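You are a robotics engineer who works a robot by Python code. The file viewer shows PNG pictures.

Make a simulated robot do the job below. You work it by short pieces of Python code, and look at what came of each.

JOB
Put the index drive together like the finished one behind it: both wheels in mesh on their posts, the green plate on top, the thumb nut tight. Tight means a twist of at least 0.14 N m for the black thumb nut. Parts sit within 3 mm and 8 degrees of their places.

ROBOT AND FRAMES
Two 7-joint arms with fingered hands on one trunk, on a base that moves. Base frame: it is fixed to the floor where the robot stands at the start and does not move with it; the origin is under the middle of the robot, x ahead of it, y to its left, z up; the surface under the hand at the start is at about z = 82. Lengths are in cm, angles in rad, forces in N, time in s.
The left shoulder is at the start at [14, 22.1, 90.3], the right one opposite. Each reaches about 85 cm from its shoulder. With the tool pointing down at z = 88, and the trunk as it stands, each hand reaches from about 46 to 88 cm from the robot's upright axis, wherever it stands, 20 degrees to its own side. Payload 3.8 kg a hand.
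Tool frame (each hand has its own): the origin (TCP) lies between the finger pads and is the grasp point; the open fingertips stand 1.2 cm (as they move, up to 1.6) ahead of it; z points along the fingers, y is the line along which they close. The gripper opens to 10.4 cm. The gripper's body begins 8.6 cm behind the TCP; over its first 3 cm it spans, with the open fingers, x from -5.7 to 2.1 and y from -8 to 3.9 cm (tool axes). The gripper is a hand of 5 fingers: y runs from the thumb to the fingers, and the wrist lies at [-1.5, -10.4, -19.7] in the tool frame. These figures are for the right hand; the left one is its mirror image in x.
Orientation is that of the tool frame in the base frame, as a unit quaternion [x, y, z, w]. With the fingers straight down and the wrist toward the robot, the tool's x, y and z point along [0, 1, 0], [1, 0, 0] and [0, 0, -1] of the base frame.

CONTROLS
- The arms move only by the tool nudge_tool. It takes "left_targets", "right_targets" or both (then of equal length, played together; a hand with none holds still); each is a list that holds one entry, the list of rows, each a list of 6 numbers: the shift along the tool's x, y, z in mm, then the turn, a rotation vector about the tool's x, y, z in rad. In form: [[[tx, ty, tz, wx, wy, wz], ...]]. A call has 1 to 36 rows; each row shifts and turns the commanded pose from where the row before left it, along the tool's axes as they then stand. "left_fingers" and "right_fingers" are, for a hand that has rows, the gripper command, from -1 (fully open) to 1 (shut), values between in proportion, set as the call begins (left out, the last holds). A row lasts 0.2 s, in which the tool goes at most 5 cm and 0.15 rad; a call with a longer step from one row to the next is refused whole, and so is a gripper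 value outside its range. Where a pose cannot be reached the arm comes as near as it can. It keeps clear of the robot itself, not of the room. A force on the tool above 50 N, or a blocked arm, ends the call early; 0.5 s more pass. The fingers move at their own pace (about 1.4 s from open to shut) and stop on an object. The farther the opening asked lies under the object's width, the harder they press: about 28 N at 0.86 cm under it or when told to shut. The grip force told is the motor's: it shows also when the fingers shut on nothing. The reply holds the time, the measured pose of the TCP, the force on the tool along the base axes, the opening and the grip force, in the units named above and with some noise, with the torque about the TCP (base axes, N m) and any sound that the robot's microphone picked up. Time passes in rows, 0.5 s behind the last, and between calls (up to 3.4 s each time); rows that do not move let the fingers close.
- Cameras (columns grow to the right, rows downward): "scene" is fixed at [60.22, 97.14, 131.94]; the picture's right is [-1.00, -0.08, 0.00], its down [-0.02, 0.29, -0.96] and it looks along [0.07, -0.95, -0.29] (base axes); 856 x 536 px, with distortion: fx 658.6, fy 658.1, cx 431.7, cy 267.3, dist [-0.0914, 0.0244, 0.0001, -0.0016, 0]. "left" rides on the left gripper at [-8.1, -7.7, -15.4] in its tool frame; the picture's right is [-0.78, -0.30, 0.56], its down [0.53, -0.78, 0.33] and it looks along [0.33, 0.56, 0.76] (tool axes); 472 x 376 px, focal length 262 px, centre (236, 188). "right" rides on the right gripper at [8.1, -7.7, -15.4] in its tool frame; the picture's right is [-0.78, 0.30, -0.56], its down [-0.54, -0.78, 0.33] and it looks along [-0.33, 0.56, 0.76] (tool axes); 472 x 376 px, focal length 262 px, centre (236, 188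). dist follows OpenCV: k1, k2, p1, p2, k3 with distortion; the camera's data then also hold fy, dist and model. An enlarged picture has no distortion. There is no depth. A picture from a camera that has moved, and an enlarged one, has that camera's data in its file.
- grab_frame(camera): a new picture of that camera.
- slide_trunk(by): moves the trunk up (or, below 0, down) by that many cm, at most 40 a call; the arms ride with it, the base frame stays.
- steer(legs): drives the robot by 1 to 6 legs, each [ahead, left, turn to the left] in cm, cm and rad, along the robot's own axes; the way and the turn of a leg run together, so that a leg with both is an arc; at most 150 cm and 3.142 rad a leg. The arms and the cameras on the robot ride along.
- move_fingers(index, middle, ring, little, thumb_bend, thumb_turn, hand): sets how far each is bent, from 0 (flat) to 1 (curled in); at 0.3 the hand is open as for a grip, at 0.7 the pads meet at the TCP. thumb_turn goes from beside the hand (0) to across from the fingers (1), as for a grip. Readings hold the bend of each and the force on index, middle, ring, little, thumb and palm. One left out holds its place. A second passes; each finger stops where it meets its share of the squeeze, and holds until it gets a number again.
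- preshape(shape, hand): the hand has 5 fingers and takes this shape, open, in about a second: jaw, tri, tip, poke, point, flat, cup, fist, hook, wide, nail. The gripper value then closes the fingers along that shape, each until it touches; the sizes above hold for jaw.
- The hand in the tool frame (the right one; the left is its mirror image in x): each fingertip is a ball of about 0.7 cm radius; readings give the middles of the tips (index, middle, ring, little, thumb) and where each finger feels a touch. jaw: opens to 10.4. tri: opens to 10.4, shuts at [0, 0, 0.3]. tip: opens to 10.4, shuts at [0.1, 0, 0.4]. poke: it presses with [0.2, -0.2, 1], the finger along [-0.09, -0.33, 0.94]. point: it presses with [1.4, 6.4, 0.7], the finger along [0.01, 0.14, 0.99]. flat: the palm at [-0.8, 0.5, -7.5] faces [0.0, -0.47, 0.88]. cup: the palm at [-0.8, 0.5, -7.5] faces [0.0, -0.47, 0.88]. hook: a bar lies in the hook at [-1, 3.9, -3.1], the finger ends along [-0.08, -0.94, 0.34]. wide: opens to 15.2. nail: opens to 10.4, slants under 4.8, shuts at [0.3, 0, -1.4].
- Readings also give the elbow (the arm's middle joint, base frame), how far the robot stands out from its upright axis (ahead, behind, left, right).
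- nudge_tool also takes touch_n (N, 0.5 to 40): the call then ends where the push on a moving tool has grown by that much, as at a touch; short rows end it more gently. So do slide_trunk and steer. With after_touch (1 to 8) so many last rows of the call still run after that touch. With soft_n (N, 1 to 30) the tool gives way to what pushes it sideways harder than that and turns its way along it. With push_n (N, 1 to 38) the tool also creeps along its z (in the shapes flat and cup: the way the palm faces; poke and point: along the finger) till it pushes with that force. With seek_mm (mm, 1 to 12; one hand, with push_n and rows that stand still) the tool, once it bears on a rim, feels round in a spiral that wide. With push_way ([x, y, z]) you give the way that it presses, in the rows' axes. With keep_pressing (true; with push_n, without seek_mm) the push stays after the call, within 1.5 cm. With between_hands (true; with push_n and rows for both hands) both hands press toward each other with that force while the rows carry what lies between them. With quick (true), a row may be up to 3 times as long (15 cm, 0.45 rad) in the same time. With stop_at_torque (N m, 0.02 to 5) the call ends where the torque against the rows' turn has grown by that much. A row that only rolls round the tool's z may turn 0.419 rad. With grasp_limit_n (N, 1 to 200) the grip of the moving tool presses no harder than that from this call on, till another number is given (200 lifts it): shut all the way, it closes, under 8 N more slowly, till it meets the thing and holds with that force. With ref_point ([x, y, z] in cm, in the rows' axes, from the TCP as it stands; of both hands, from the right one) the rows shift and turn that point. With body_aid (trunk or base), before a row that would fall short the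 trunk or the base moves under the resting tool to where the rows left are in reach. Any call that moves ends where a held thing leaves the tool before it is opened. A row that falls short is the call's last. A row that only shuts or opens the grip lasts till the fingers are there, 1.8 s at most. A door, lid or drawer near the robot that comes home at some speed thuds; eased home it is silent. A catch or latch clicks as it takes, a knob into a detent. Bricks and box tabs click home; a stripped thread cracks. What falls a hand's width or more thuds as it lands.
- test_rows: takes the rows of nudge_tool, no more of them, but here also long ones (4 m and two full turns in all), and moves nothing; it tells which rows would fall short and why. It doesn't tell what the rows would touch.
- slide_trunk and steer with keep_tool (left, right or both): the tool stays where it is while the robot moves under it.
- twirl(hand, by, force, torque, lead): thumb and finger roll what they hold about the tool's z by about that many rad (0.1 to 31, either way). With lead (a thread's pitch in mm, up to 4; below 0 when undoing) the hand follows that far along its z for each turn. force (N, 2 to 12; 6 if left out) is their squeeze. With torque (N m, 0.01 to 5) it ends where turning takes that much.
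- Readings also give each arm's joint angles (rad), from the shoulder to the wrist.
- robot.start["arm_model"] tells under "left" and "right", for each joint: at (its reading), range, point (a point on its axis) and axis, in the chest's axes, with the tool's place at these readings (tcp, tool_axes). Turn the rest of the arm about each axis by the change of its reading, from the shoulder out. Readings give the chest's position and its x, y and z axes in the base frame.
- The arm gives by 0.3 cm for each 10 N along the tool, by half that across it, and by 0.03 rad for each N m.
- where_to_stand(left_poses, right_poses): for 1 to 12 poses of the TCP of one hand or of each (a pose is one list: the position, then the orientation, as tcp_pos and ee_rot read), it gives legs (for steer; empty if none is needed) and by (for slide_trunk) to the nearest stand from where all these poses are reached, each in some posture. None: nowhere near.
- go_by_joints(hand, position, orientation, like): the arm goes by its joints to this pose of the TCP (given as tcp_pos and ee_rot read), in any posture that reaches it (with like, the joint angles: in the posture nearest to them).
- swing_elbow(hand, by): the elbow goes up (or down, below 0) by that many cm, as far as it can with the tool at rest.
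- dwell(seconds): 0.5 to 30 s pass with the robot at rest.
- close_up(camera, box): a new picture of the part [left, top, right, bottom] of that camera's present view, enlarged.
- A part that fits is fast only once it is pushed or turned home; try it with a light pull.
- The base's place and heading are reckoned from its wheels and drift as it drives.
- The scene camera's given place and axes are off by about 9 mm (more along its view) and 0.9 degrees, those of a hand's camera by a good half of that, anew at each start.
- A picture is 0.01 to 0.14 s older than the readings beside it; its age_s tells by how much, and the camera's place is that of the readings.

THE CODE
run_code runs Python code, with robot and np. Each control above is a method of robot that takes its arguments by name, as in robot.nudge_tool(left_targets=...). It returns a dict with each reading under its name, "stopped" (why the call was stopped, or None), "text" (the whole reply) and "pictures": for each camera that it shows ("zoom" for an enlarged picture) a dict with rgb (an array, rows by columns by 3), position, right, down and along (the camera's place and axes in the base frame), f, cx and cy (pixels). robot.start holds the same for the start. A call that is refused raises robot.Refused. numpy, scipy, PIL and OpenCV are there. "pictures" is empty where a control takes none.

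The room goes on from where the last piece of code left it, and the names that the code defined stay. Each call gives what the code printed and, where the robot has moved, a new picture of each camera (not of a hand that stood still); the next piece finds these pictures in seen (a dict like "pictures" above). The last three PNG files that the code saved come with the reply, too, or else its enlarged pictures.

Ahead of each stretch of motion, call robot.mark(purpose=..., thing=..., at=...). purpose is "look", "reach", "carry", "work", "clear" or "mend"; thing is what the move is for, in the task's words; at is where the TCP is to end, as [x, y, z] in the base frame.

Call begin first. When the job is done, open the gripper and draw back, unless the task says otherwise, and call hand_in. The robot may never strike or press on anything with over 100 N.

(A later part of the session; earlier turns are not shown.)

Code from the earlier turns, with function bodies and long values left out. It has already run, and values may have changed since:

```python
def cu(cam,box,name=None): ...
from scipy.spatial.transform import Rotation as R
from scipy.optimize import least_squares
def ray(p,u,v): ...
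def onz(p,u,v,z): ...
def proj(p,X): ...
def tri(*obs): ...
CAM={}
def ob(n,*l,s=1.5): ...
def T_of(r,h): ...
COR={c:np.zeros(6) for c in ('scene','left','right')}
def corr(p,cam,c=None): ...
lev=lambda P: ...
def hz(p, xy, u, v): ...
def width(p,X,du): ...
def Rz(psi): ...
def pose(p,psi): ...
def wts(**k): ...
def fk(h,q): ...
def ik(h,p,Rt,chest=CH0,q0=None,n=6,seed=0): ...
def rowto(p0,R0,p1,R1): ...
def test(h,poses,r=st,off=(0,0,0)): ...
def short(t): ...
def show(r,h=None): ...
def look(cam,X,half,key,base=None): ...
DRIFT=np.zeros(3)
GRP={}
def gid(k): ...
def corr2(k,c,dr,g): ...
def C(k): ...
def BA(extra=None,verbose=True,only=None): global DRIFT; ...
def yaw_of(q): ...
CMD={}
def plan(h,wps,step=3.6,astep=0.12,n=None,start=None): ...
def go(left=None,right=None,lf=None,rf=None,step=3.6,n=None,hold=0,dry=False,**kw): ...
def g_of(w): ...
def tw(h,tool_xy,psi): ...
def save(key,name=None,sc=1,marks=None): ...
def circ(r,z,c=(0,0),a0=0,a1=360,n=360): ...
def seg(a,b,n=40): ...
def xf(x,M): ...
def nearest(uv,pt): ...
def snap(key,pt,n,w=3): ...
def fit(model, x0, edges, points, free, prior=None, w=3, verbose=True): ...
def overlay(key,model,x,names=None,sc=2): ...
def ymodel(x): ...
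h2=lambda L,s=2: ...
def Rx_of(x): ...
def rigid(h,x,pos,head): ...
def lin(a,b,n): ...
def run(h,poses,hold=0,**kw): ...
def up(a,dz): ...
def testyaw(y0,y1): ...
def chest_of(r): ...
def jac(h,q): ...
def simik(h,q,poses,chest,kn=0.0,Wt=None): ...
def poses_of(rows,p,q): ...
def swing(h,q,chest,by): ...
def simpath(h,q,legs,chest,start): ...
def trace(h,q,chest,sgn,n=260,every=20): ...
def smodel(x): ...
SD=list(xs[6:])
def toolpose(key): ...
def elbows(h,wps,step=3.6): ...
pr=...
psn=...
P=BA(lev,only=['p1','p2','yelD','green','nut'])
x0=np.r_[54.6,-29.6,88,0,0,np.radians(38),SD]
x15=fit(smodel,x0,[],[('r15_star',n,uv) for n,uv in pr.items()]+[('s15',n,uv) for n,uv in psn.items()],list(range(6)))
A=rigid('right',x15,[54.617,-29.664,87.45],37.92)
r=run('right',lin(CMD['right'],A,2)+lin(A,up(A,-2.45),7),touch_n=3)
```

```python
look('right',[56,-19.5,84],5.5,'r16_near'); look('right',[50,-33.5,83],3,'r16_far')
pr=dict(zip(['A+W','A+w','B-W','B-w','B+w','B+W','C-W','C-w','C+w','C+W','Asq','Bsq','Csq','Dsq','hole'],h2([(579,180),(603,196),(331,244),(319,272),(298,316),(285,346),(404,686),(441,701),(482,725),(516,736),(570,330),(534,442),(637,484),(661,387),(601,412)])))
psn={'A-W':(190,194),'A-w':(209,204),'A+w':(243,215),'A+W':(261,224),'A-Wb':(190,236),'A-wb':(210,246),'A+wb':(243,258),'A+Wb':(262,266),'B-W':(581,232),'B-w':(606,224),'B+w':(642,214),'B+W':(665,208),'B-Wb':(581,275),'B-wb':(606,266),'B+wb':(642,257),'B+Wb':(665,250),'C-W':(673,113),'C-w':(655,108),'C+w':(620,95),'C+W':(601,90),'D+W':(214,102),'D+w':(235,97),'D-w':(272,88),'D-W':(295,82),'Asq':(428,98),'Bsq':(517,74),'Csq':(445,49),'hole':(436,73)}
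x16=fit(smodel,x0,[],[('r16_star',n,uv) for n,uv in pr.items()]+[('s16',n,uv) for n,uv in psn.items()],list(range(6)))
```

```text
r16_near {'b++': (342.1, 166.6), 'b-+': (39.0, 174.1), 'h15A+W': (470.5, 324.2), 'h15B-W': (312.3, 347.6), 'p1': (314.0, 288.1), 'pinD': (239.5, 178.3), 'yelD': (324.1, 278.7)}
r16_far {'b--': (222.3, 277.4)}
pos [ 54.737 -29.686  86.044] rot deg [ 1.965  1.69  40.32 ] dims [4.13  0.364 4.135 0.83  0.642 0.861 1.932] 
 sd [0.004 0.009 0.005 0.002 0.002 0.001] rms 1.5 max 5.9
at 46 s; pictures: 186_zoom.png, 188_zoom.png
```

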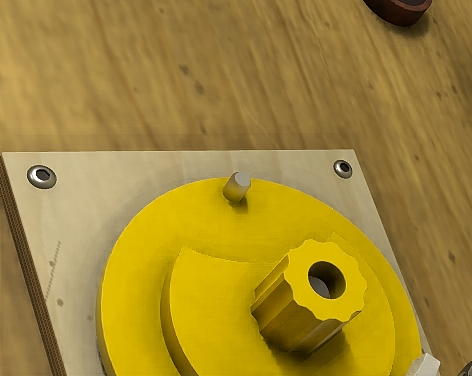

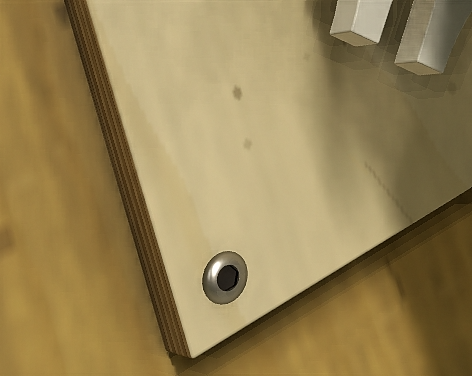

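```python
def register(obs,sig=(.15,.003)):
    k0=obs[0][1]; g=gid(k0)
    def res(x):
        return np.r_[np.concatenate([(proj(corr2(k,COR[CAM[k]],DRIFT,x),P[n])-[u,v])/1.0 for n,k,u,v in obs]),x[:3]/sig[0],x[3:]/sig[1]]
    s=least_squares(res,np.zeros(6),x_scale=[1,1,1,.02,.02,.02]); GRP[g]=s.x; print('reg',s.x[:3],np.degrees(s.x[3:]),'res',s.fun[:-6].round(1))
register([('b++','r16_near',343,167),('b-+','r16_near',43,174),('pinD','r16_near',243,179),('yelD','r16_near',326,279),('b--','r16_far',227,277.5)])
x16=fit(smodel,x0,[],[('r16_star',n,uv) for n,uv in pr.items()]+[('s16',n,uv) for n,uv in psn.items()],list(range(6)))
fit(smodel,x0,[],[('r16_star',n,uv) for n,uv in pr.items()],list(range(6)))
fit(smodel,x0,[],[('s16',n,uv) for n,uv in psn.items()],list(range(6)))
print('grip level centre',xf(x16,np.array([0,0,1.5])),'post',P['p2'])
pt,qt=toolpose('r16_star'); print(pt,CMD['right'][0],up(A,-1.45)[0])
```

```text
reg [-0.066  0.022 -0.022] [ 0.019 -0.021  0.029] res [ 1.2  0.2 -0.9  0.5 -0.9 -0.2  0.9  0.1 -0.1 -0.3]
pos [ 54.731 -29.669  86.045] rot deg [ 1.951  1.618 40.338] dims [4.13  0.364 4.135 0.83  0.642 0.861 1.932] 
 sd [0.004 0.009 0.005 0.002 0.002 0.001] rms 1.35 max 5.3
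pos [ 54.729 -29.675  86.05 ] rot deg [ 1.246  1.116 40.276] dims [4.13  0.364 4.135 0.83  0.642 0.861 1.932] 
 sd [0.036 0.016 0.051 0.011 0.009 0.005] rms 1.24 max 4.6
pos [ 54.745 -29.341  86.164] rot deg [ 2.033  1.671 40.271] dims [4.13  0.364 4.135 0.83  0.642 0.861 1.932] 
 sd [0.008 0.172 0.062 0.002 0.002 0.002] rms 1.25 max 5.4
grip level centre [ 54.774 -29.72   87.544] post [ 54.617 -29.664  87.136]
[ 55.039 -29.747  88.09 ] [ 54.76 -29.63  88.1 ] [ 54.797 -29.701  88.128]
at 46 s; pictures: none, as the robot has not moved
```

```python
A=rigid('right',x16,[54.617,-29.664,86.12],38.0)
r=run('right',lin(CMD['right'],A,2)+lin(A,up(A,-1.2),5),touch_n=3.5)
print(r['right_fingertips'],r['right_finger forces'])
look('right',[54.8,-28.5,85],5.8,'r17_star'); look('scene',[54.8,-28,85.5],4,'s17')
save('r17_star',sc=2); save('s17')
```

```text
err [-0.012 -0.006 -0.002]
stopped: None t 48.0
right [ 54.58 -29.56  86.97] yaw 36.28 zaxis [ 0.042 -0.006 -0.999] F [1.9, -0.7, 0.1] M [0.01, -0.02, 0.04] open 1.35 grip 8.9
[[0.09, 1.05, 0.41], [-0.8, -0.16, -5.83], [-2.46, -0.34, -6.52], [-3.64, -0.42, -6.96], [-0.07, -1.65, 0.33]] [8.5, 0.0, 0.1, 0.1, 7.5, 0.1]
r17_star {'b+-': (374.9, 334.2), 'h15A+W': (335.0, 60.2), 'h15B+W': (186.6, 135.5), 'h15B-W': (208.7, 83.1), 'h15C+W': (310.5, 353.8), 'h15C-W': (255.5, 325.2), 'h15hole': (355.6, 176.1), 'p1': (199.6, 29.6), 'p2': (288.6, 209.6), 'yelD': (209.2, 21.6)}
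s17 {'b+-': (163.0, 231.9), 'b--': (773.3, 273.8), 'blk1': (734.2, 89.4), 'h15A+W': (251.0, 103.0), 'h15B+W': (659.7, 100.6), 'h15B-W': (569.9, 126.1), 'p1': (403.8, 321.8), 'p2': (444.9, 127.5), 'yelD': (404.7, 284.5)}
at 48 s; pictures: scene, right, r17_star.png, s17.png
```

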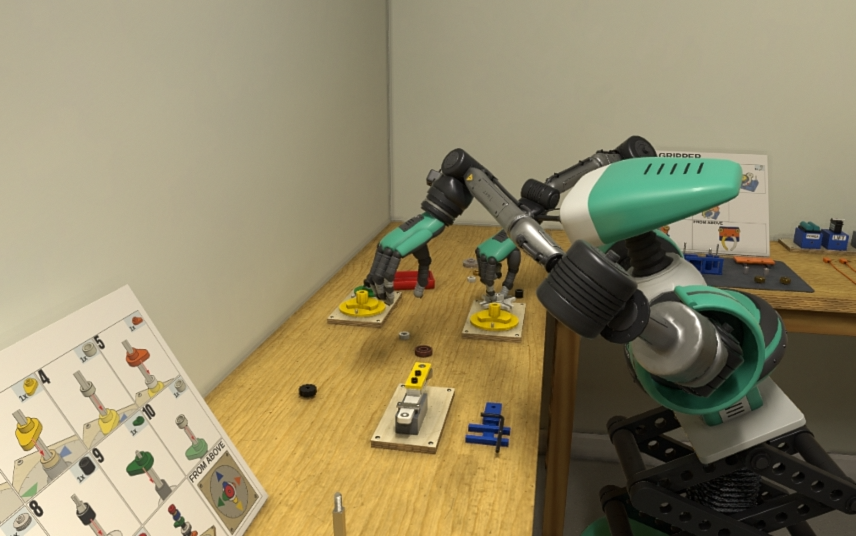

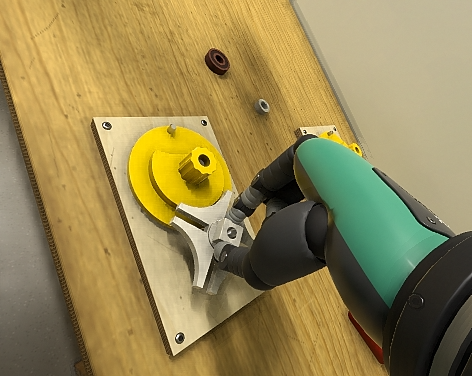

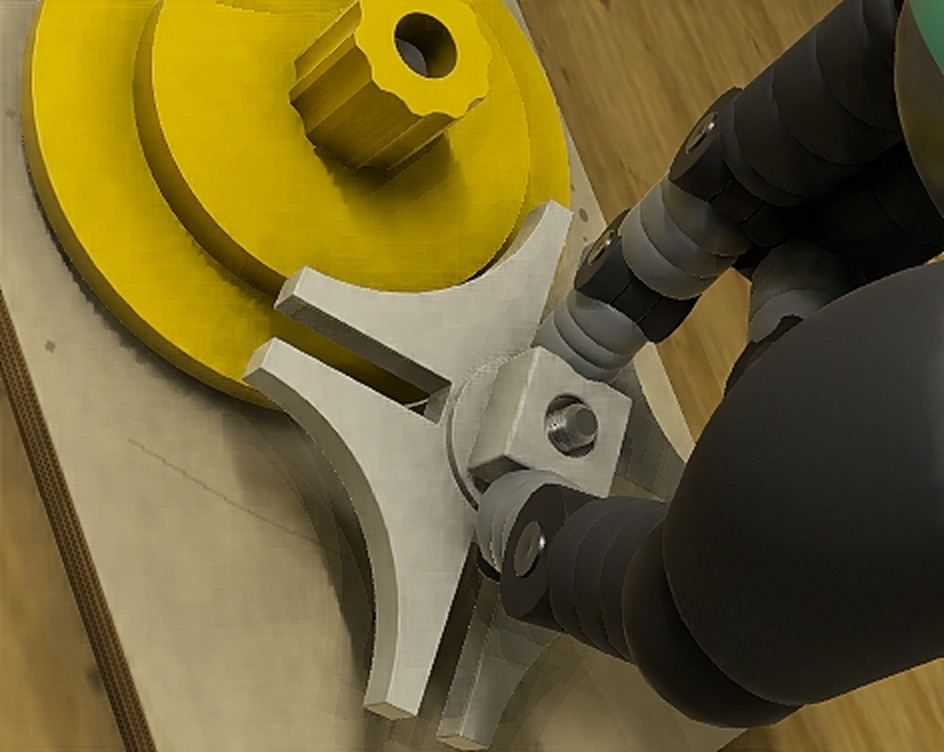

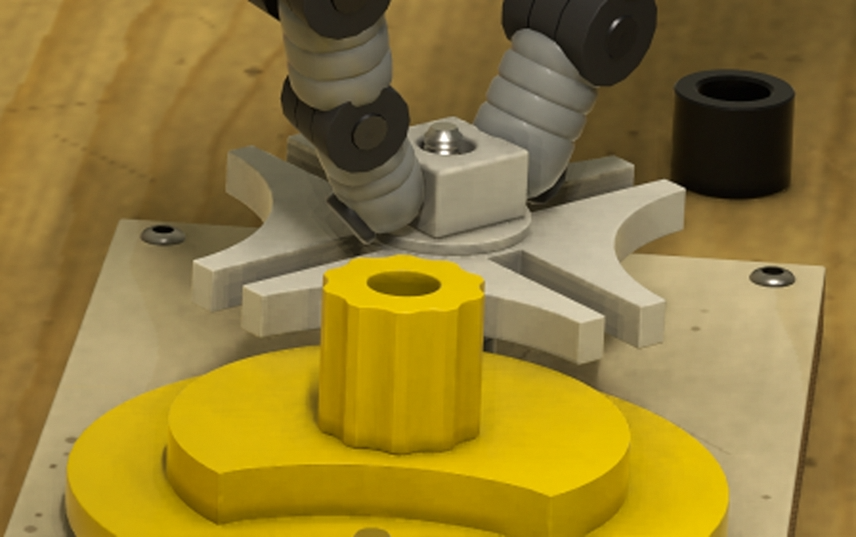

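```python
psn={'A-W':(192,261),'A-w':(212,271),'A+w':(243,285),'A+W':(261,294),'A-Wb':(192,303),'A-wb':(212,312),'A+wb':(243,326),'A+Wb':(261,335),'B-W':(577,324),'B-w':(603,317),'B+w':(640,308),'B+W':(665,301),'B-Wb':(577,365),'B-wb':(603,359),'B+wb':(640,348),'B+Wb':(665,342),'C-W':(685,188),'C-w':(666,180),'C+w':(634,163),'C+W':(616,156),'D+W':(227,151),'D+w':(250,146),'Asq':(436,175),'Bsq':(528,151),'Csq':(455,117),'hole':(446,146)}
x17=fit(smodel,np.r_[54.6,-29.664,85,0,0,.66,SD],[],[('s17',n,uv) for n,uv in psn.items()],[0,2,3,4,5])
for n in('A+W','B-W'): print(n,np.linalg.norm((xf(x17,smodel(x17)[n])-P['yelD'])[:2]))
```

```text
pos [ 54.613 -29.664  84.941] rot deg [-1.268 -0.819 38.196] dims [4.13  0.364 4.135 0.83  0.642 0.861 1.932] 
 sd [0.005 0.005 0.002 0.002 0.002] rms 1.26 max 3.1
A+W 3.385225206051932
B-W 3.4449718939629657
at 48 s; pictures: none, as the robot has not moved
```

```python
p,q=CMD['right']; dR=R.from_rotvec(np.radians([0.8,0.5,-0.3])); c=np.array([54.617,-29.664,86.4])
A=(c+dR.apply(p-c)+[0.03,0,-0.15],dR*q)
r=run('right',[A]+lin(A,up(A,-1.05),5),touch_n=3.5)
print(r['right_fingertips'],r['right_finger forces'])
look('right',[54.8,-28.5,84.5],5.8,'r18_star'); look('scene',[54.8,-28,85.5],4,'s18')
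save('r18_star',sc=2); save('s18')
```

```text
err [ 0.002 -0.028  0.216]
stopped: stopped in row 6 (right hand): the force on the tool changed by as much as was asked; the commanded pose now lies on the row's line, as far along as the tool got t 49.9
right [ 54.63 -29.59  85.99] yaw 36.27 zaxis [ 0.035  0.007 -0.999] F [0.0, -0.4, 2.5] M [0.01, -0.04, 0.02] open 1.5 grip 8.6
[[0.09, 1.05, 0.41], [-0.8, -0.16, -5.83], [-2.46, -0.34, -6.52], [-3.64, -0.42, -6.96], [0.05, -1.58, 0.18]] [9.4, 0.1, 0.0, 0.0, 8.5, 0.1]
r18_star {'b+-': (387.1, 331.7), 'h15A+W': (345.8, 50.3), 'h15B+W': (197.0, 124.7), 'h15B-W': (218.6, 71.8), 'h15C+W': (327.2, 348.9), 'h15C-W': (270.6, 319.1), 'h15hole': (370.6, 166.0), 'p1': (207.2, 20.9), 'p2': (300.6, 202.7), 'yelD': (217.1, 12.3)}
s18 {'b+-': (163.0, 231.9), 'b--': (773.3, 273.8), 'blk1': (734.2, 89.4), 'h15A+W': (251.0, 103.0), 'h15B+W': (659.7, 100.6), 'h15B-W': (569.9, 126.1), 'p1': (403.8, 321.8), 'p2': (444.9, 127.5), 'yelD': (404.7, 284.5)}
at 50 s; pictures: scene, right, r18_star.png, s18.png
```

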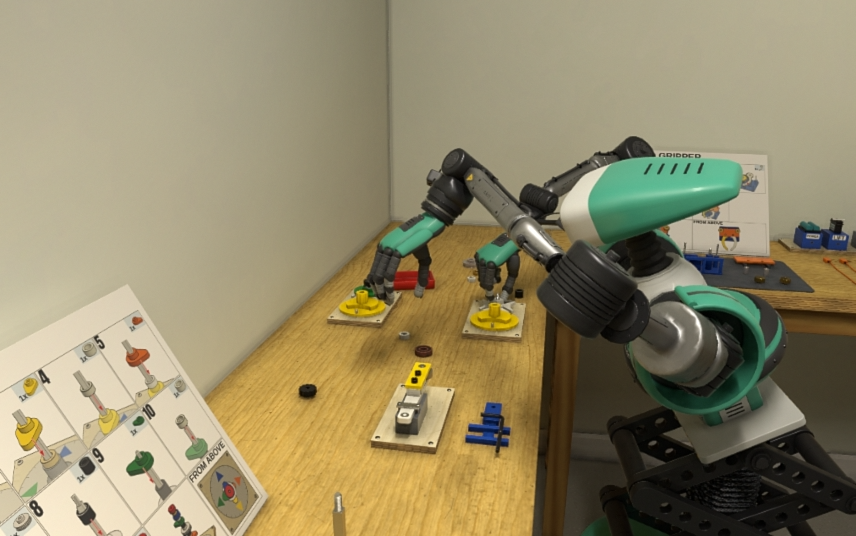

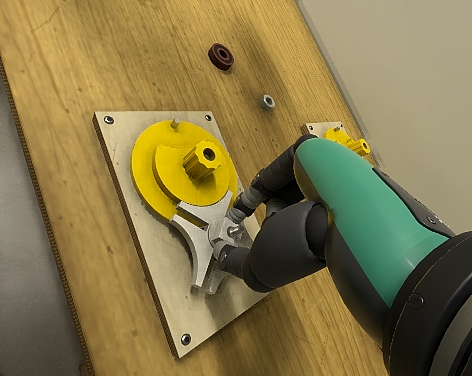

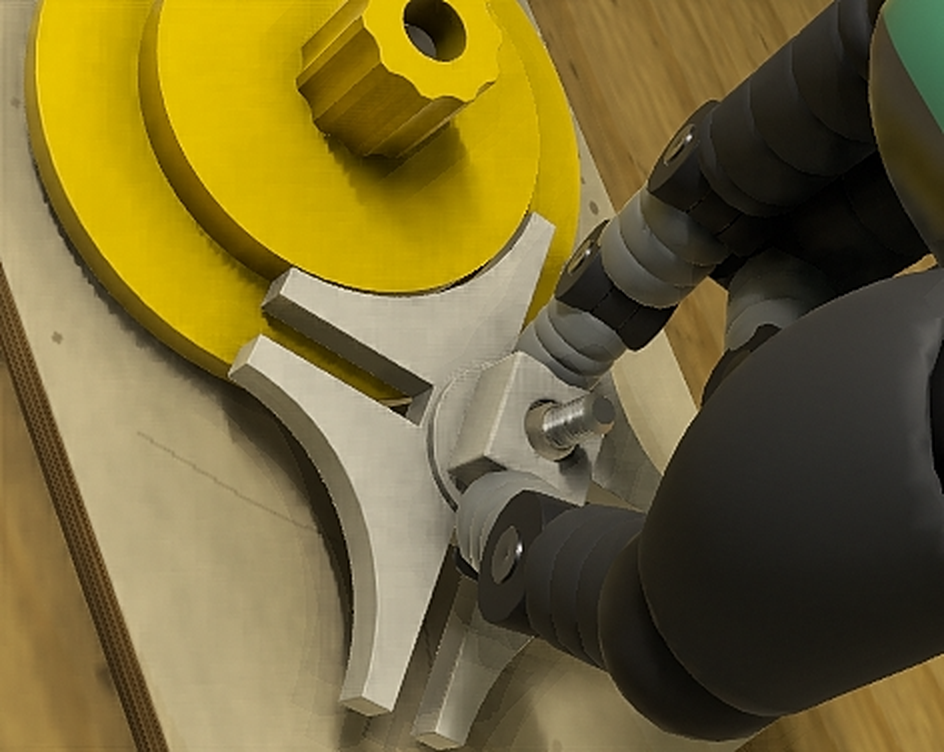

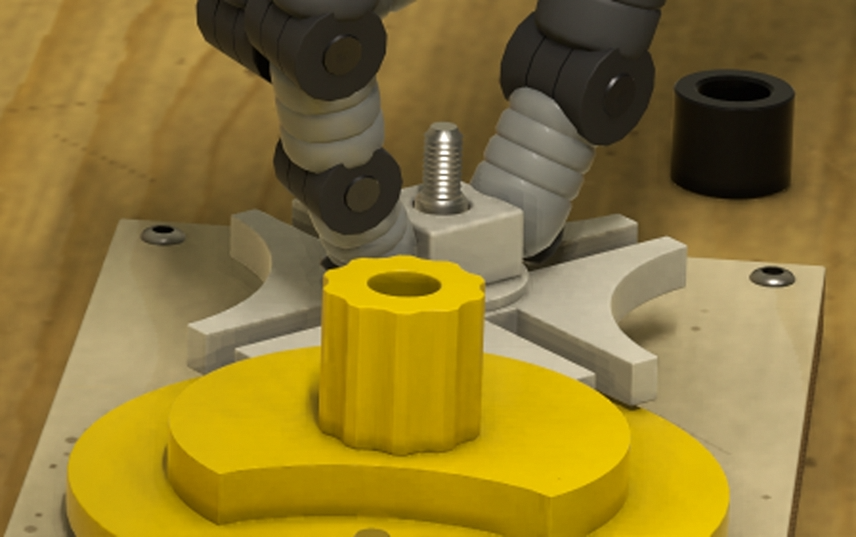

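```python
a=CMD['right']
robot.mark(purpose='clear',thing='star wheel',at=[54.6,-29.6,89.5])
b=(a[0]+[0,0,3.3],Rz(36))
r=run('right',[up(a,.05)]*2+[up(a,.5),up(a,1.6),b],right_fingers=g_of(4.8))
G=P['green']; psG=-33
w=[([56,-32.5,92],30),([77,-69.5,91],-27),([G[0],G[1],86.3],psG)]
if elbows('right',w)>97:
    robot.mark(purpose='reach',thing='green plate',at=[float(G[0]),float(G[1]),83.4])
    r=go(right=w)
    print(r['right_fingertips'],r['right_elbow'],r['right_joint angles'])
    look('right',G+[0,0,-.5],4.4,'r19_green'); look('scene',G,3,'s19_green'); look('scene',[54.8,-28,85.5],4,'s19')
    save('r19_green',sc=2); save('s19_green'); save('s19')
```

```text
err [0.03 0.06 0.12]
stopped: None t 52.6
right [ 54.66 -29.53  89.41] yaw 36.25 zaxis [ 0.     0.004 -1.   ] F [0.0, 0.2, -0.2] M [-0.01, -0.03, 0.01] open 4.64 grip 0.0
right elbow min z 104.4 end [ 41.9 -58.2 104.4] [-0.28  2.36  0.25  0.79  2.26 -0.92  0.25]
right err [ 0.07   0.011 -0.05 ]
stopped: None t 57.0
right [ 81.35 -76.51  86.25] yaw -32.77 zaxis [-0.005 -0.003 -1.   ] F [0.4, -0.1, 0.4] M [-0.02, 0.01, 0.0] open 4.64 grip 0.0
[[0.04, 3.06, 0.42], [-0.91, -0.38, -4.65], [-2.43, -0.68, -5.69], [-3.69, -0.78, -6.16], [-0.04, -3.24, 0.33]] [41.81, -58.54, 103.91] [-0.297, 2.344, 0.311, 0.784, 2.206, -0.941, 0.258]
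r19_green {'gd1': (260.6, 92.5), 'gd2': (134.8, 144.5), 'gd3': (198.0, 298.2), 'green': (245.2, 185.0)}
s19_green {'gd1': (308.6, 277.8), 'gd2': (342.2, 331.5), 'gd3': (541.8, 320.3), 'green': (425.1, 263.1)}
s19 {'b+-': (163.0, 231.9), 'b--': (773.3, 273.8), 'blk1': (734.2, 89.4), 'h15A+W': (251.0, 103.0), 'h15B+W': (659.7, 100.6), 'h15B-W': (569.9, 126.1), 'p1': (403.8, 321.8), 'p2': (444.9, 127.5), 'yelD': (404.7, 284.5)}
at 57 s; pictures: scene, right, r19_green.png, s19_green.png, s19.png
```

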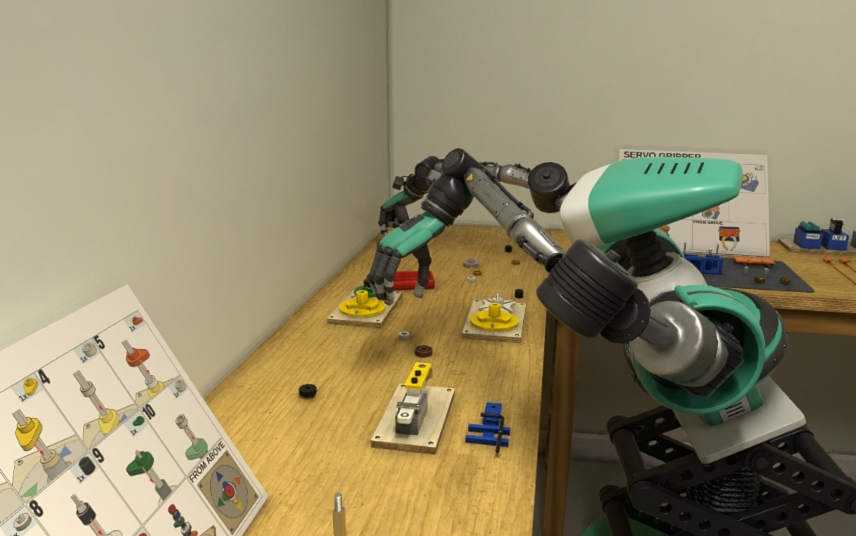

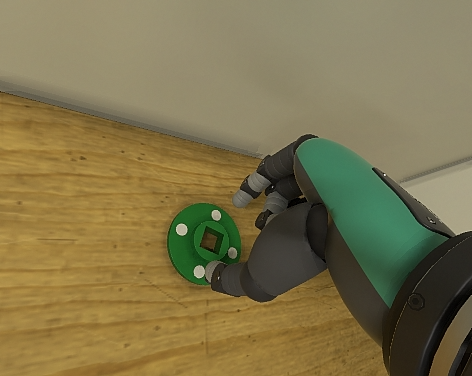

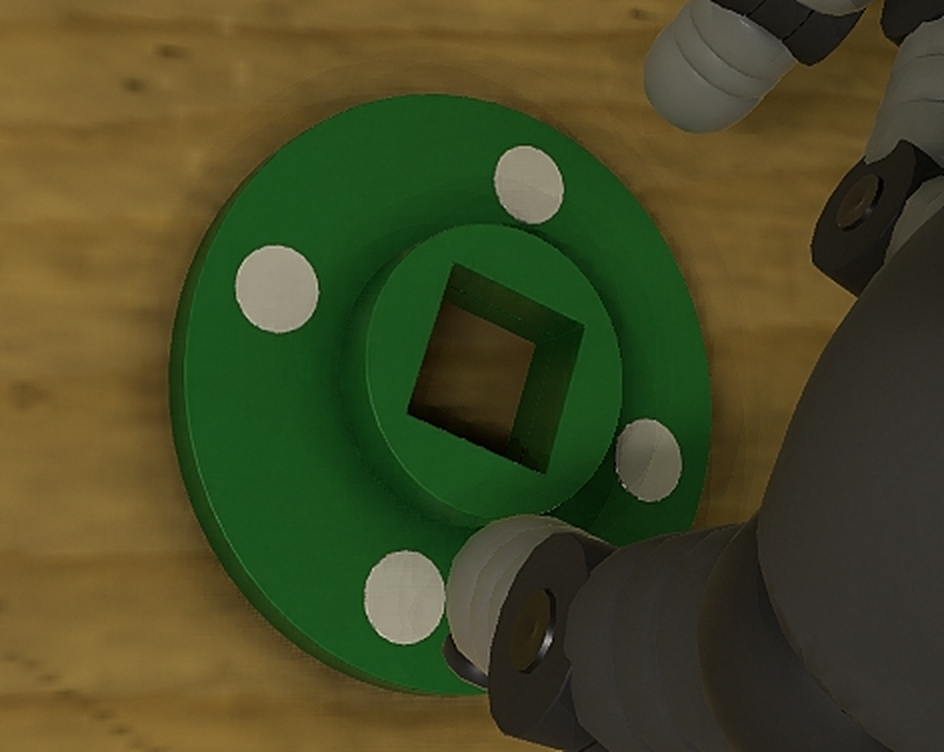

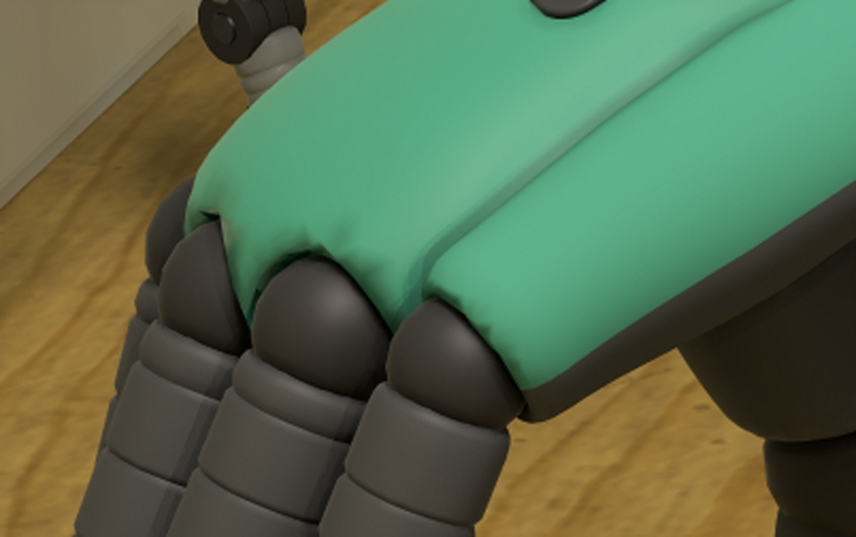

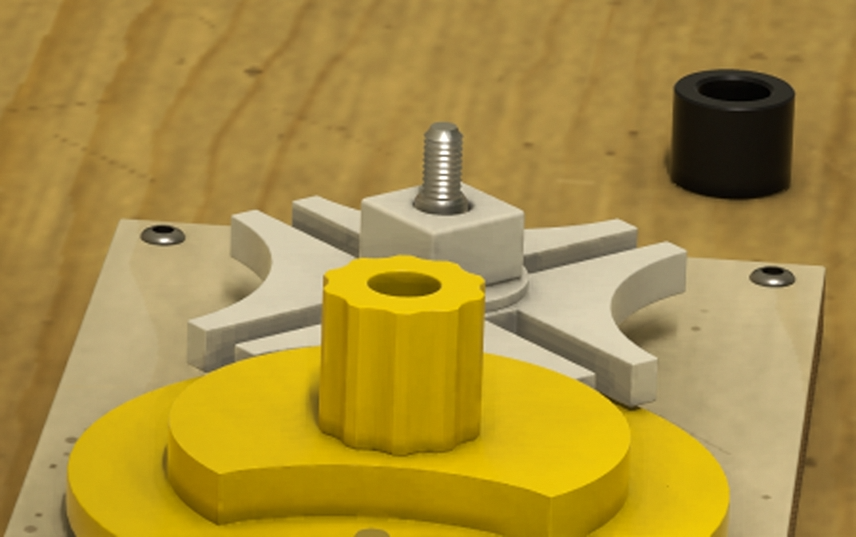

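```python
def gmodel(x):
    Rd,hd,Rb,hb,a,rd=x[6:12]; M=dict(dtop=circ(Rd,hd),dbot=circ(Rd,0),btop=circ(Rb,hb),bbot=circ(Rb,hd))
    for i in range(4):
        Q=R.from_euler('z',90*i,degrees=True); M['d%d'%i]=Q.apply([rd,0,hd]); M['c%d'%i]=Q.apply([a,a,hb]); M['c%db'%i]=Q.apply([a,a,0])
    return M
pr=dict(zip(['d0','d1','d2','d3','c0','c1','c2','c3','c3b'],h2([(529,184),(277,289),(404,597),(648,460),(454,263),(407,412),(545,474),(585,325),(535,344)])))
Er=[('r19_green','dtop',h2([(430,94),(540,120),(640,205),(695,310),(712,420),(300,137),(215,240),(185,370),(215,530)])),('r19_green','dbot',h2([(170,370),(180,470),(240,600)])),('r19_green','btop',h2([(480,224),(560,255),(610,320),(621,400),(590,485),(370,330),(380,430),(430,495)]))]
Es=[('s_green','dtop',[(195,246),(535,246),(365,292),(260,282),(470,282)]),('s_green','dbot',[(365,313),(260,302),(470,302)]),('s_green','btop',[(365,189),(365,234),(283,211),(447,211)]),('s_green','bbot',[(365,263)])]
ps_={'d0':(261,223),'d1':(291,271),'d2':(469,261),'c0':(300,214),'c1':(377,227),'c2':(428,207),'c3':(355,194)}
xg=fit(gmodel,[81.3,-76.5,81.85,0,0,np.radians(-28),3.47,.5,1.68,1.2,.92,2.6],Es,[('s_green',n,uv) for n,uv in ps_.items()],[0,1,5,6,7,8,9,10,11],w=0)
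xg=fit(gmodel,xg,Er+Es,[('r19_green',n,uv) for n,uv in pr.items()]+[('s_green',n,uv) for n,uv in ps_.items()],[0,1,2,5,6,7,8,9,10,11],w=1)
xg2=fit(gmodel,xg,Er,[('r19_green',n,uv) for n,uv in pr.items()],[0,1,2,5],w=1)
pt,qt=toolpose('r19_green'); print(pt,'green boss top in tool',qt.inv().apply(xf(xg2,np.array([0,0,xg[9]]))-pt))
psn={'A-W':(188,322),'A-w':(206,332),'A+w':(235,348),'B-w':(595,374),'B+w':(634,365),'B+W':(657,358),'B+wb':(634,406),'B+Wb':(657,399),'C-W':(686,250),'C-w':(668,241),'C+w':(637,226),'C+W':(619,219),'D+W':(231,214),'D+w':(253,209),'D-w':(293,201),'D-W':(315,195),'Asq':(433,234),'Bsq':(523,211),'Dsq':(360,201),'hole':(442,205)}
x19=fit(smodel,np.r_[54.6,-29.664,84,0,0,.66,SD],[],[('s19',n,uv) for n,uv in psn.items()],[0,2,3,4,5])
```

```text
pos [ 81.287 -76.551  81.85 ] rot deg [  0.      0.    -28.428] dims [3.509 0.475 1.682 1.149 0.938 2.61 ] 
 sd [0.011 0.061 0.008 0.019 0.021 0.015 0.02  0.014 0.022] rms 1.04 max 2.9
pos [ 81.304 -76.652  81.809] rot deg [  0.      0.    -28.129] dims [3.52  0.487 1.7   1.173 0.936 2.62 ] 
 sd [0.006 0.009 0.014 0.004 0.009 0.017 0.009 0.016 0.007 0.011] rms 0.64 max 1.7
pos [ 81.3   -76.636  81.838] rot deg [  0.      0.    -28.041] dims [3.52  0.487 1.7   1.173 0.936 2.62 ] 
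 sd [0.009 0.022 0.04  0.004] rms 0.41 max 1.0
[ 81.366 -76.647  86.343] green boss top in tool [-0.011 -0.054  3.333]
pos [ 54.604 -29.664  83.956] rot deg [-0.316  0.198 36.707] dims [4.13  0.364 4.135 0.83  0.642 0.861 1.932] 
 sd [0.005 0.005 0.002 0.002 0.002] rms 1.01 max 2.5
at 57 s; pictures: none, as the robot has not moved
```

```python
p,q=CMD['right']; a=(p+q.apply([-0.12,0.1,0]),q)
r=run('right',[up(a,-1.0),up(a,-1.9),up(a,-2.35),up(a,-2.55),up(a,-2.7),up(a,-2.8)],touch_n=2)
print(r['right_fingertips'],r['right_finger forces'],r.get('right_touch'))
look('right',G+[0,0,-.5],4.4,'r20_green'); save('r20_green',sc=2)
```

```text
err [ 0.012 -0.154  0.22 ]
stopped: stopped in row 6 (right hand): the force on the tool changed by as much as was asked; the commanded pose now lies on the row's line, as far along as the tool got t 59.2
right [ 81.31 -76.83  83.72] yaw -32.77 zaxis [-0.005 -0.003 -1.   ] F [0.1, 0.1, 1.1] M [0.05, 0.05, 0.0] open 4.65 grip 0.0
[[0.04, 3.06, 0.42], [-0.91, -0.38, -4.65], [-2.43, -0.68, -5.69], [-3.69, -0.78, -6.16], [-0.04, -3.24, 0.33]] [0.0, 0.1, 0.1, 0.1, 1.5, 0.0] [None, None, None, None, [0.39, -3.56, 1.15]]
r20_green {'gd1': (258.8, 92.6), 'gd2': (138.3, 142.3), 'gd3': (202.3, 296.6), 'green': (247.7, 183.4)}
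at 59 s; pictures: scene, right, r20_green.png
```

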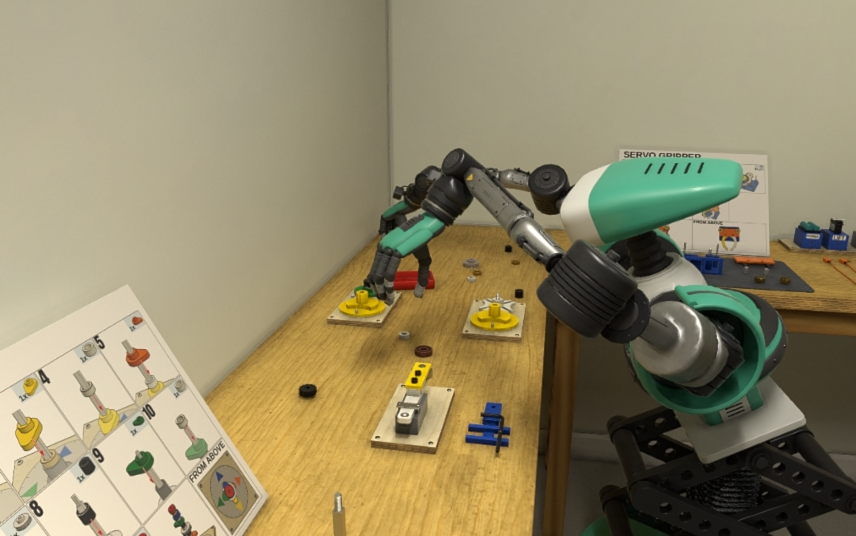

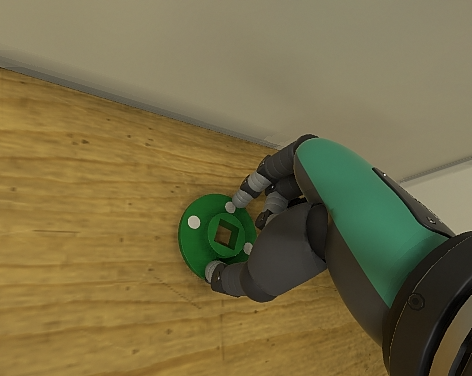

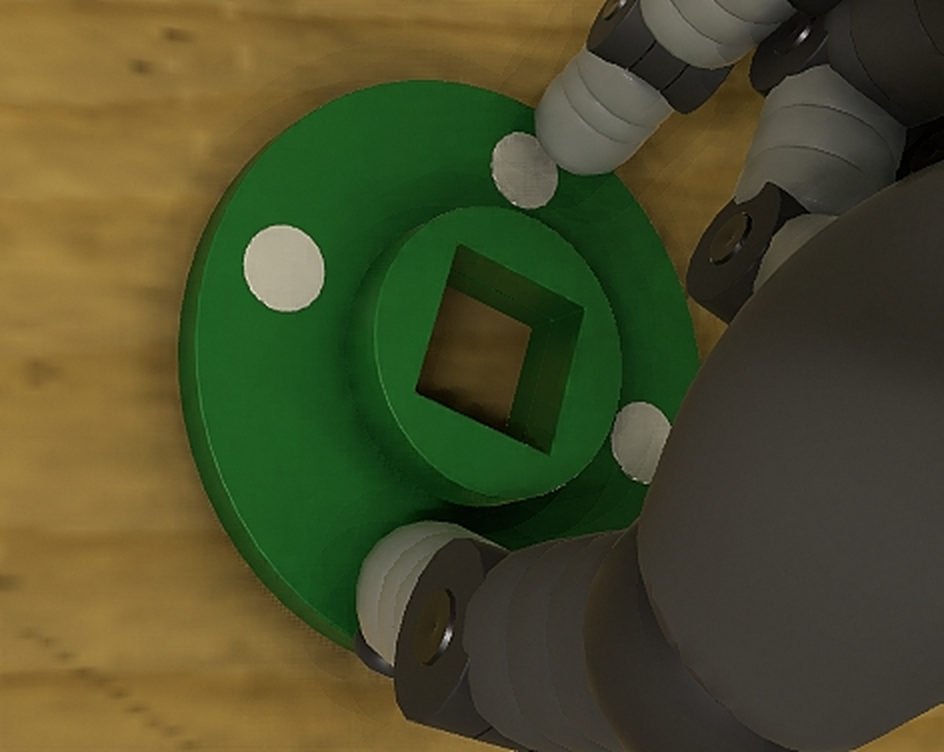

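```python
a=CMD['right']
r=run('right',[a]*6,right_fingers=1,grasp_limit_n=7,push_n=2.5)
print(r['right_fingertips'],r['right_finger forces'],r.get('right_touch'),[l for l in r['text'].split('\n') if not l.startswith(('left','right_'))])
look('right',G+[0,0,-.5],4.4,'r21_green'); save('r21_green',sc=2)
```

```text
err [-0.02  0.05  0.  ]
stopped: None t 61.5
right [ 81.29 -76.78  83.72] yaw -32.87 zaxis [-0.002 -0.001 -1.   ] F [0.1, -0.5, 3.6] M [0.01, 0.04, 0.03] open 3.73 grip 6.9
[[-0.01, 2.64, 0.36], [-0.85, -0.26, -5.91], [-2.44, -0.49, -6.57], [-3.73, -0.58, -6.96], [-0.05, -2.77, 0.31]] [6.6, 0.1, 0.1, 0.1, 8.7, 0.0] [[-0.02, 2.94, 1.25], None, None, None, [0.08, -2.39, 0.53]] ['time: 61.5', "right joints allow a turn about the tool's z of: [0.873, -0.524]", 'trunk travel left (down, up): [-2.9, 42.7]', 'robot x, y, heading: [11.37, -16.11, -0.001]', 'stands out: [74.7, 35.6, 43.2, 67.0]', 'chest position: [21.77, -16.04, 92.53]', 'chest axes: [[0.8902, -0.0011, -0.4556], [0.0011, 1.0, -0.0003], [0.4556, -0.0003, 0.8902]]', 'stops so far: 1']
r21_green {'gd1': (258.2, 94.0), 'gd2': (138.2, 143.5), 'gd3': (202.3, 297.3), 'green': (247.4, 184.4)}
at 62 s; pictures: scene, right, r21_green.png
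```

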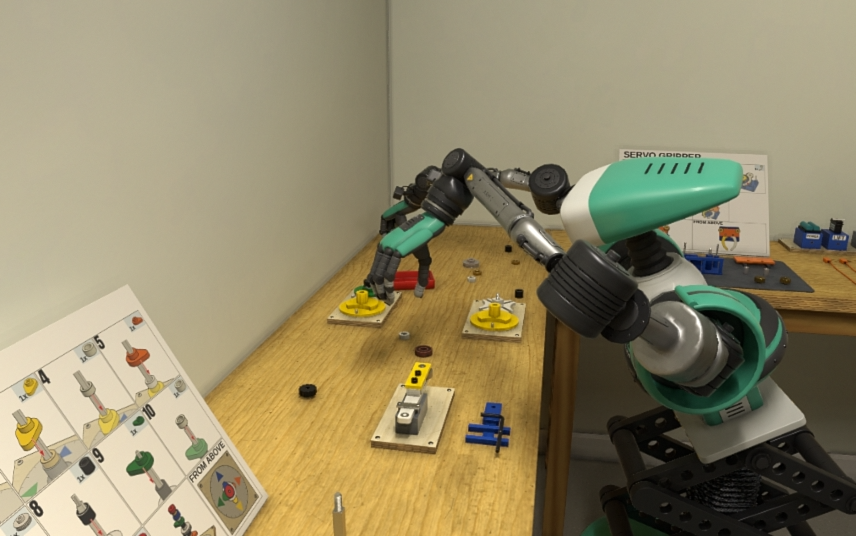

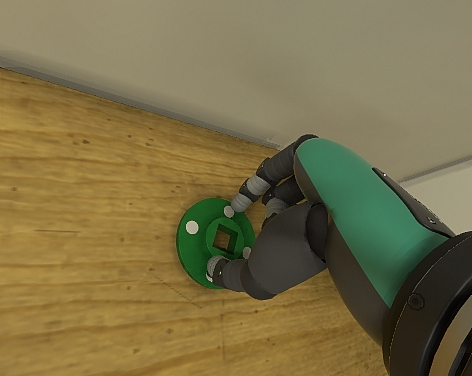

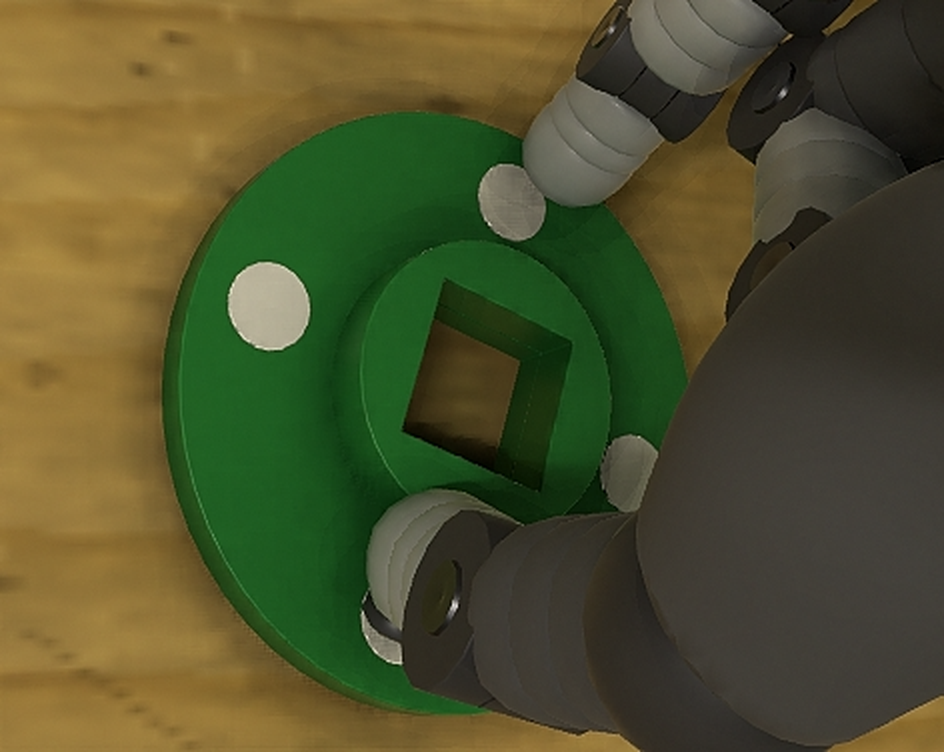

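```python
a=CMD['right']
r=run('right',[up(a,.04),up(a,.08),up(a,.1)],hold=2)
print(r['right_fingertips'],r['right_finger forces'],r.get('right_touch'))
look('right',G+[0,0,-.5],4.4,'r22_green'); save('r22_green',sc=2)
```

```text
err [ 0.08  0.02 -0.12]
stopped: None t 62.6
right [ 81.37 -76.76  83.7 ] yaw -32.87 zaxis [-0.005 -0.003 -1.   ] F [-0.3, 0.2, 1.8] M [0.02, 0.02, -0.02] open 3.7 grip 6.9
[[-0.01, 2.64, 0.36], [-0.85, -0.26, -5.91], [-2.44, -0.49, -6.57], [-3.73, -0.58, -6.96], [-0.05, -2.77, 0.31]] [6.4, 0.0, 0.2, 0.0, 7.3, 0.0] [[0.04, 2.93, 1.23], None, None, None, [0.06, -2.35, 0.58]]
r22_green {'gd1': (259.1, 93.1), 'gd2': (138.8, 142.2), 'gd3': (202.7, 296.0), 'green': (248.0, 183.3)}
at 63 s; pictures: scene, r22_green.png
```

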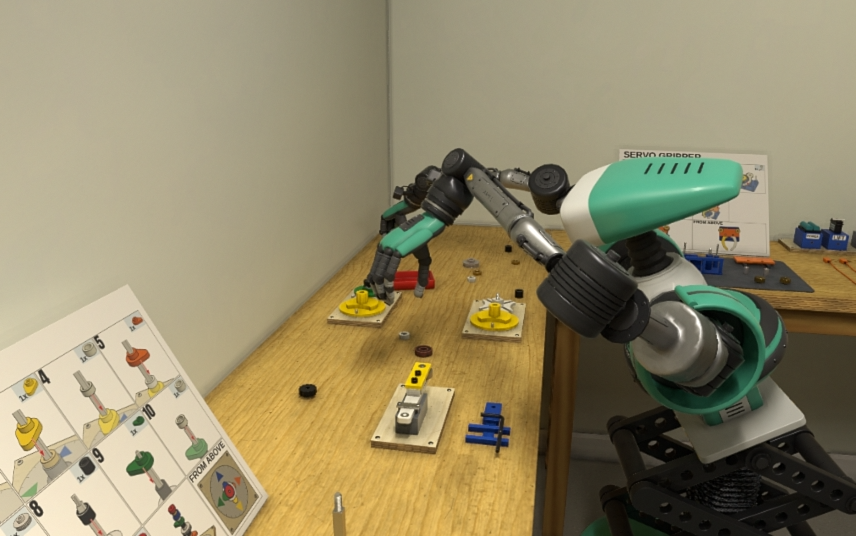

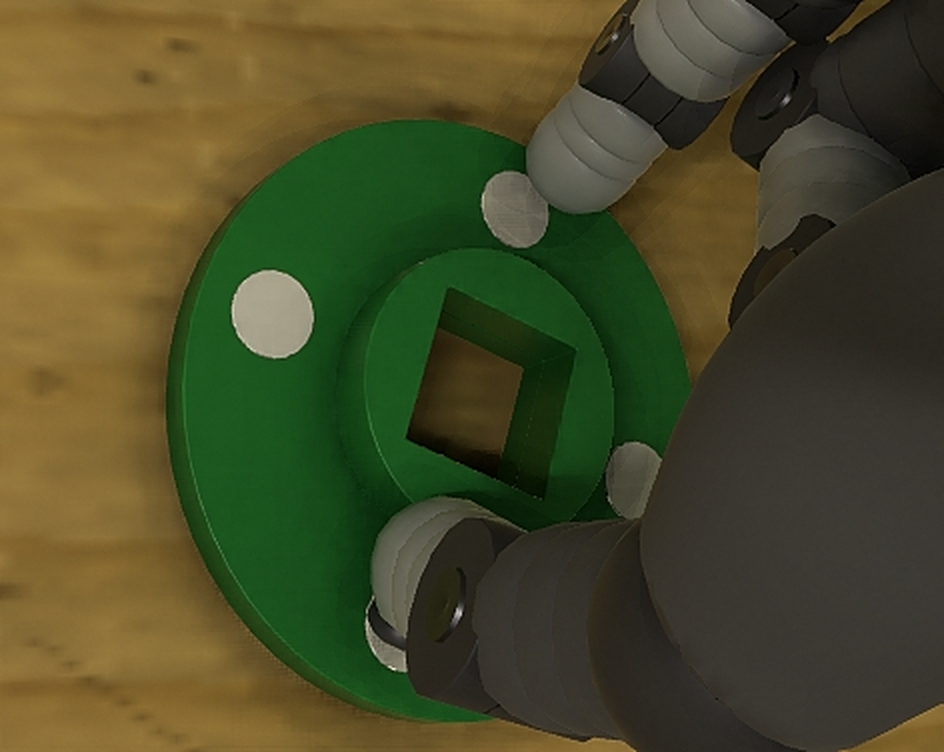

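```python
pr=dict(zip(['d0','d1','c0','c1','c2','c3','c3b'],h2([(515,209),(272,314),(448,288),(406,438),(543,499),(576,350),(523,369)])))
xg3=fit(gmodel,xg,[('r22_green','dtop',h2([(420,120),(300,155),(215,250),(183,400),(215,560),(660,290)])),('r22_green','dbot',h2([(167,410),(190,540),(260,650)]))],[('r22_green',n,uv) for n,uv in pr.items()],[0,1,2,5],w=2)
pt,qt=toolpose('r22_green'); o_=qt.inv().apply(xf(xg3,np.array([0,0,xg[9]]))-pt); print('hub top in tool',o_)
p,q=CMD['right']; b=(p+q.apply([o_[0]-0.1,o_[1]+0.12,0]),q)
robot.mark(purpose='mend',thing='green plate',at=list(map(float,b[0])))
r=run('right',[(p,q),up((p,q),.15),up((p,q),.3),up(b,.3),up(b,.15),up(b,0)],right_fingers=g_of(4.15))
print(r['right_fingertips'],r['right_finger forces'],r.get('right_touch'))
look('right',G+[0,0,-.5],4.4,'r23_green'); save('r23_green',sc=2)
```

```text
pos [ 81.002 -76.482  81.78 ] rot deg [  0.      0.    -27.517] dims [3.52  0.487 1.7   1.173 0.936 2.62 ] 
 sd [0.011 0.028 0.052 0.006] rms 0.44 max 1.0
hub top in tool [ 0.055 -0.539  0.777]
err [ 0.076  0.18  -0.11 ]
stopped: None t 64.3
right [ 80.99 -76.41  83.71] yaw -32.87 zaxis [-0.002 -0.001 -1.   ] F [0.4, -0.8, -0.2] M [-0.05, -0.03, 0.03] open 4.08 grip 0.1
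[[0.02, 2.8, 0.5], [-0.93, -0.4, -4.7], [-2.48, -0.73, -5.56], [-3.68, -0.77, -6.2], [0.04, -2.9, 0.34]] [0.9, 0.0, 0.1, 0.0, 0.1, 0.0] [[0.36, 2.95, 1.34], None, None, None, None]
r23_green {'gd1': (257.3, 94.7), 'gd2': (137.4, 142.1), 'gd3': (201.5, 295.5), 'green': (246.5, 183.5)}
at 64 s; pictures: scene, right, r23_green.png
```

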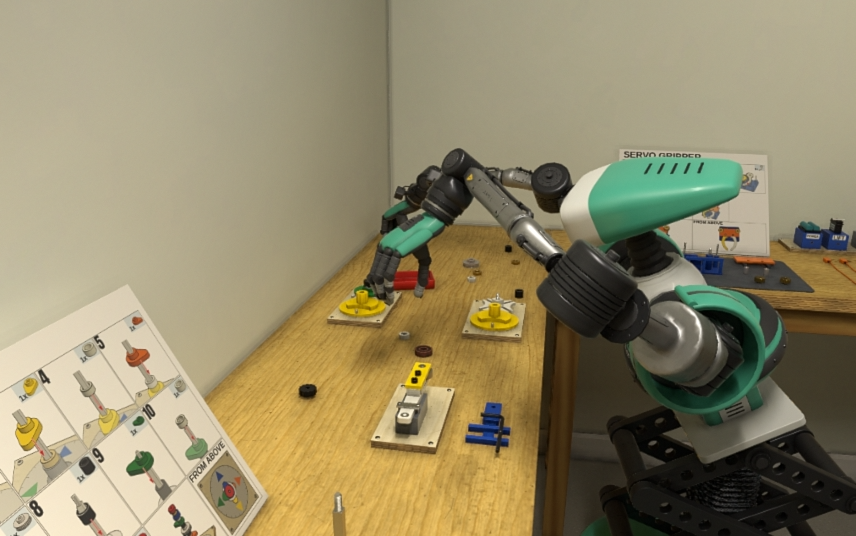

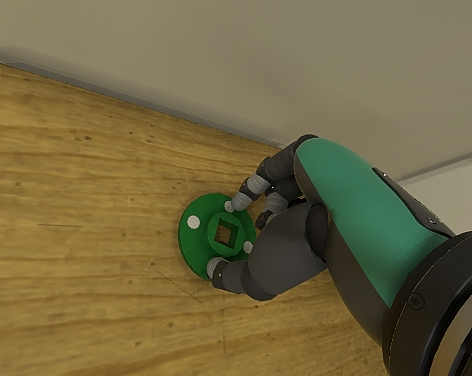

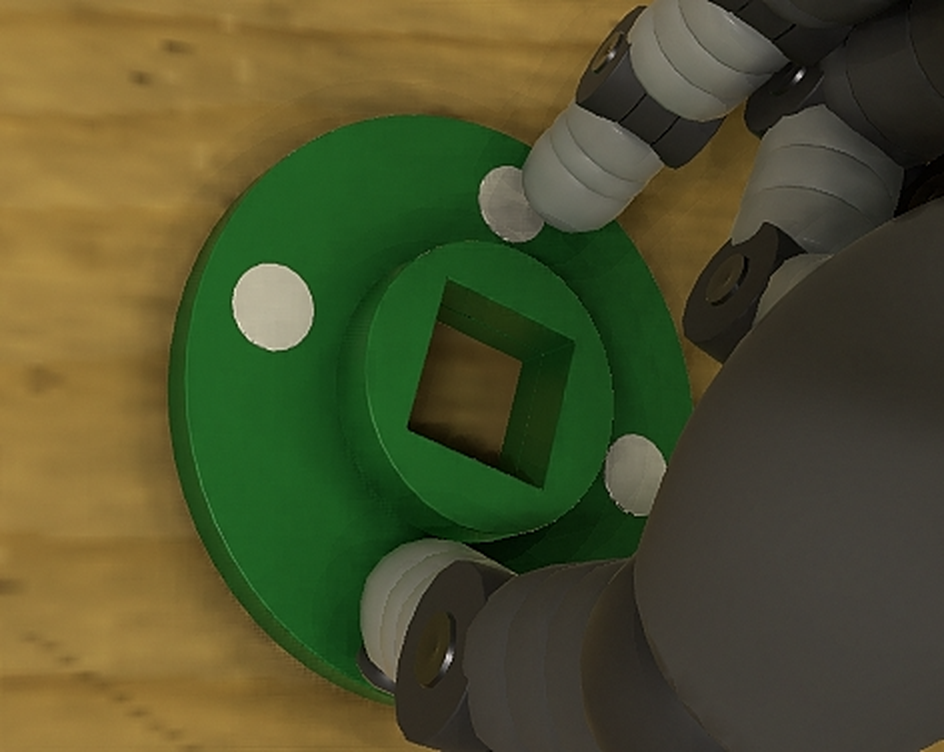

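```python
a=CMD['right']
r=run('right',[up(a,-.06)]*5,right_fingers=1,grasp_limit_n=6,push_n=2.5)
print(r['right_fingertips'],r['right_finger forces'],r.get('right_touch'))
look('right',G+[0,0,-.5],4.4,'r24_green'); save('r24_green',sc=2)
```

```text
err [ 0.036  0.23  -0.04 ]
stopped: None t 66.0
right [ 80.95 -76.36  83.72] yaw -32.87 zaxis [-0.003 -0.004 -1.   ] F [-0.1, 0.6, 2.6] M [0.02, 0.05, -0.02] open 2.63 grip 4.4
[[0.05, 1.94, 0.38], [-0.84, -0.29, -5.51], [-2.54, -0.75, -6.22], [-3.55, -0.82, -6.75], [-0.02, -2.33, 0.27]] [5.7, 0.1, 0.1, 0.0, 6.0, 0.1] [[0.15, 1.55, 0.62], None, None, None, [-0.07, -1.92, 0.6]]
r24_green {'gd1': (258.2, 94.2), 'gd2': (138.0, 141.6), 'gd3': (202.3, 295.6), 'green': (247.5, 183.2)}
at 66 s; pictures: scene, right, r24_green.png
```

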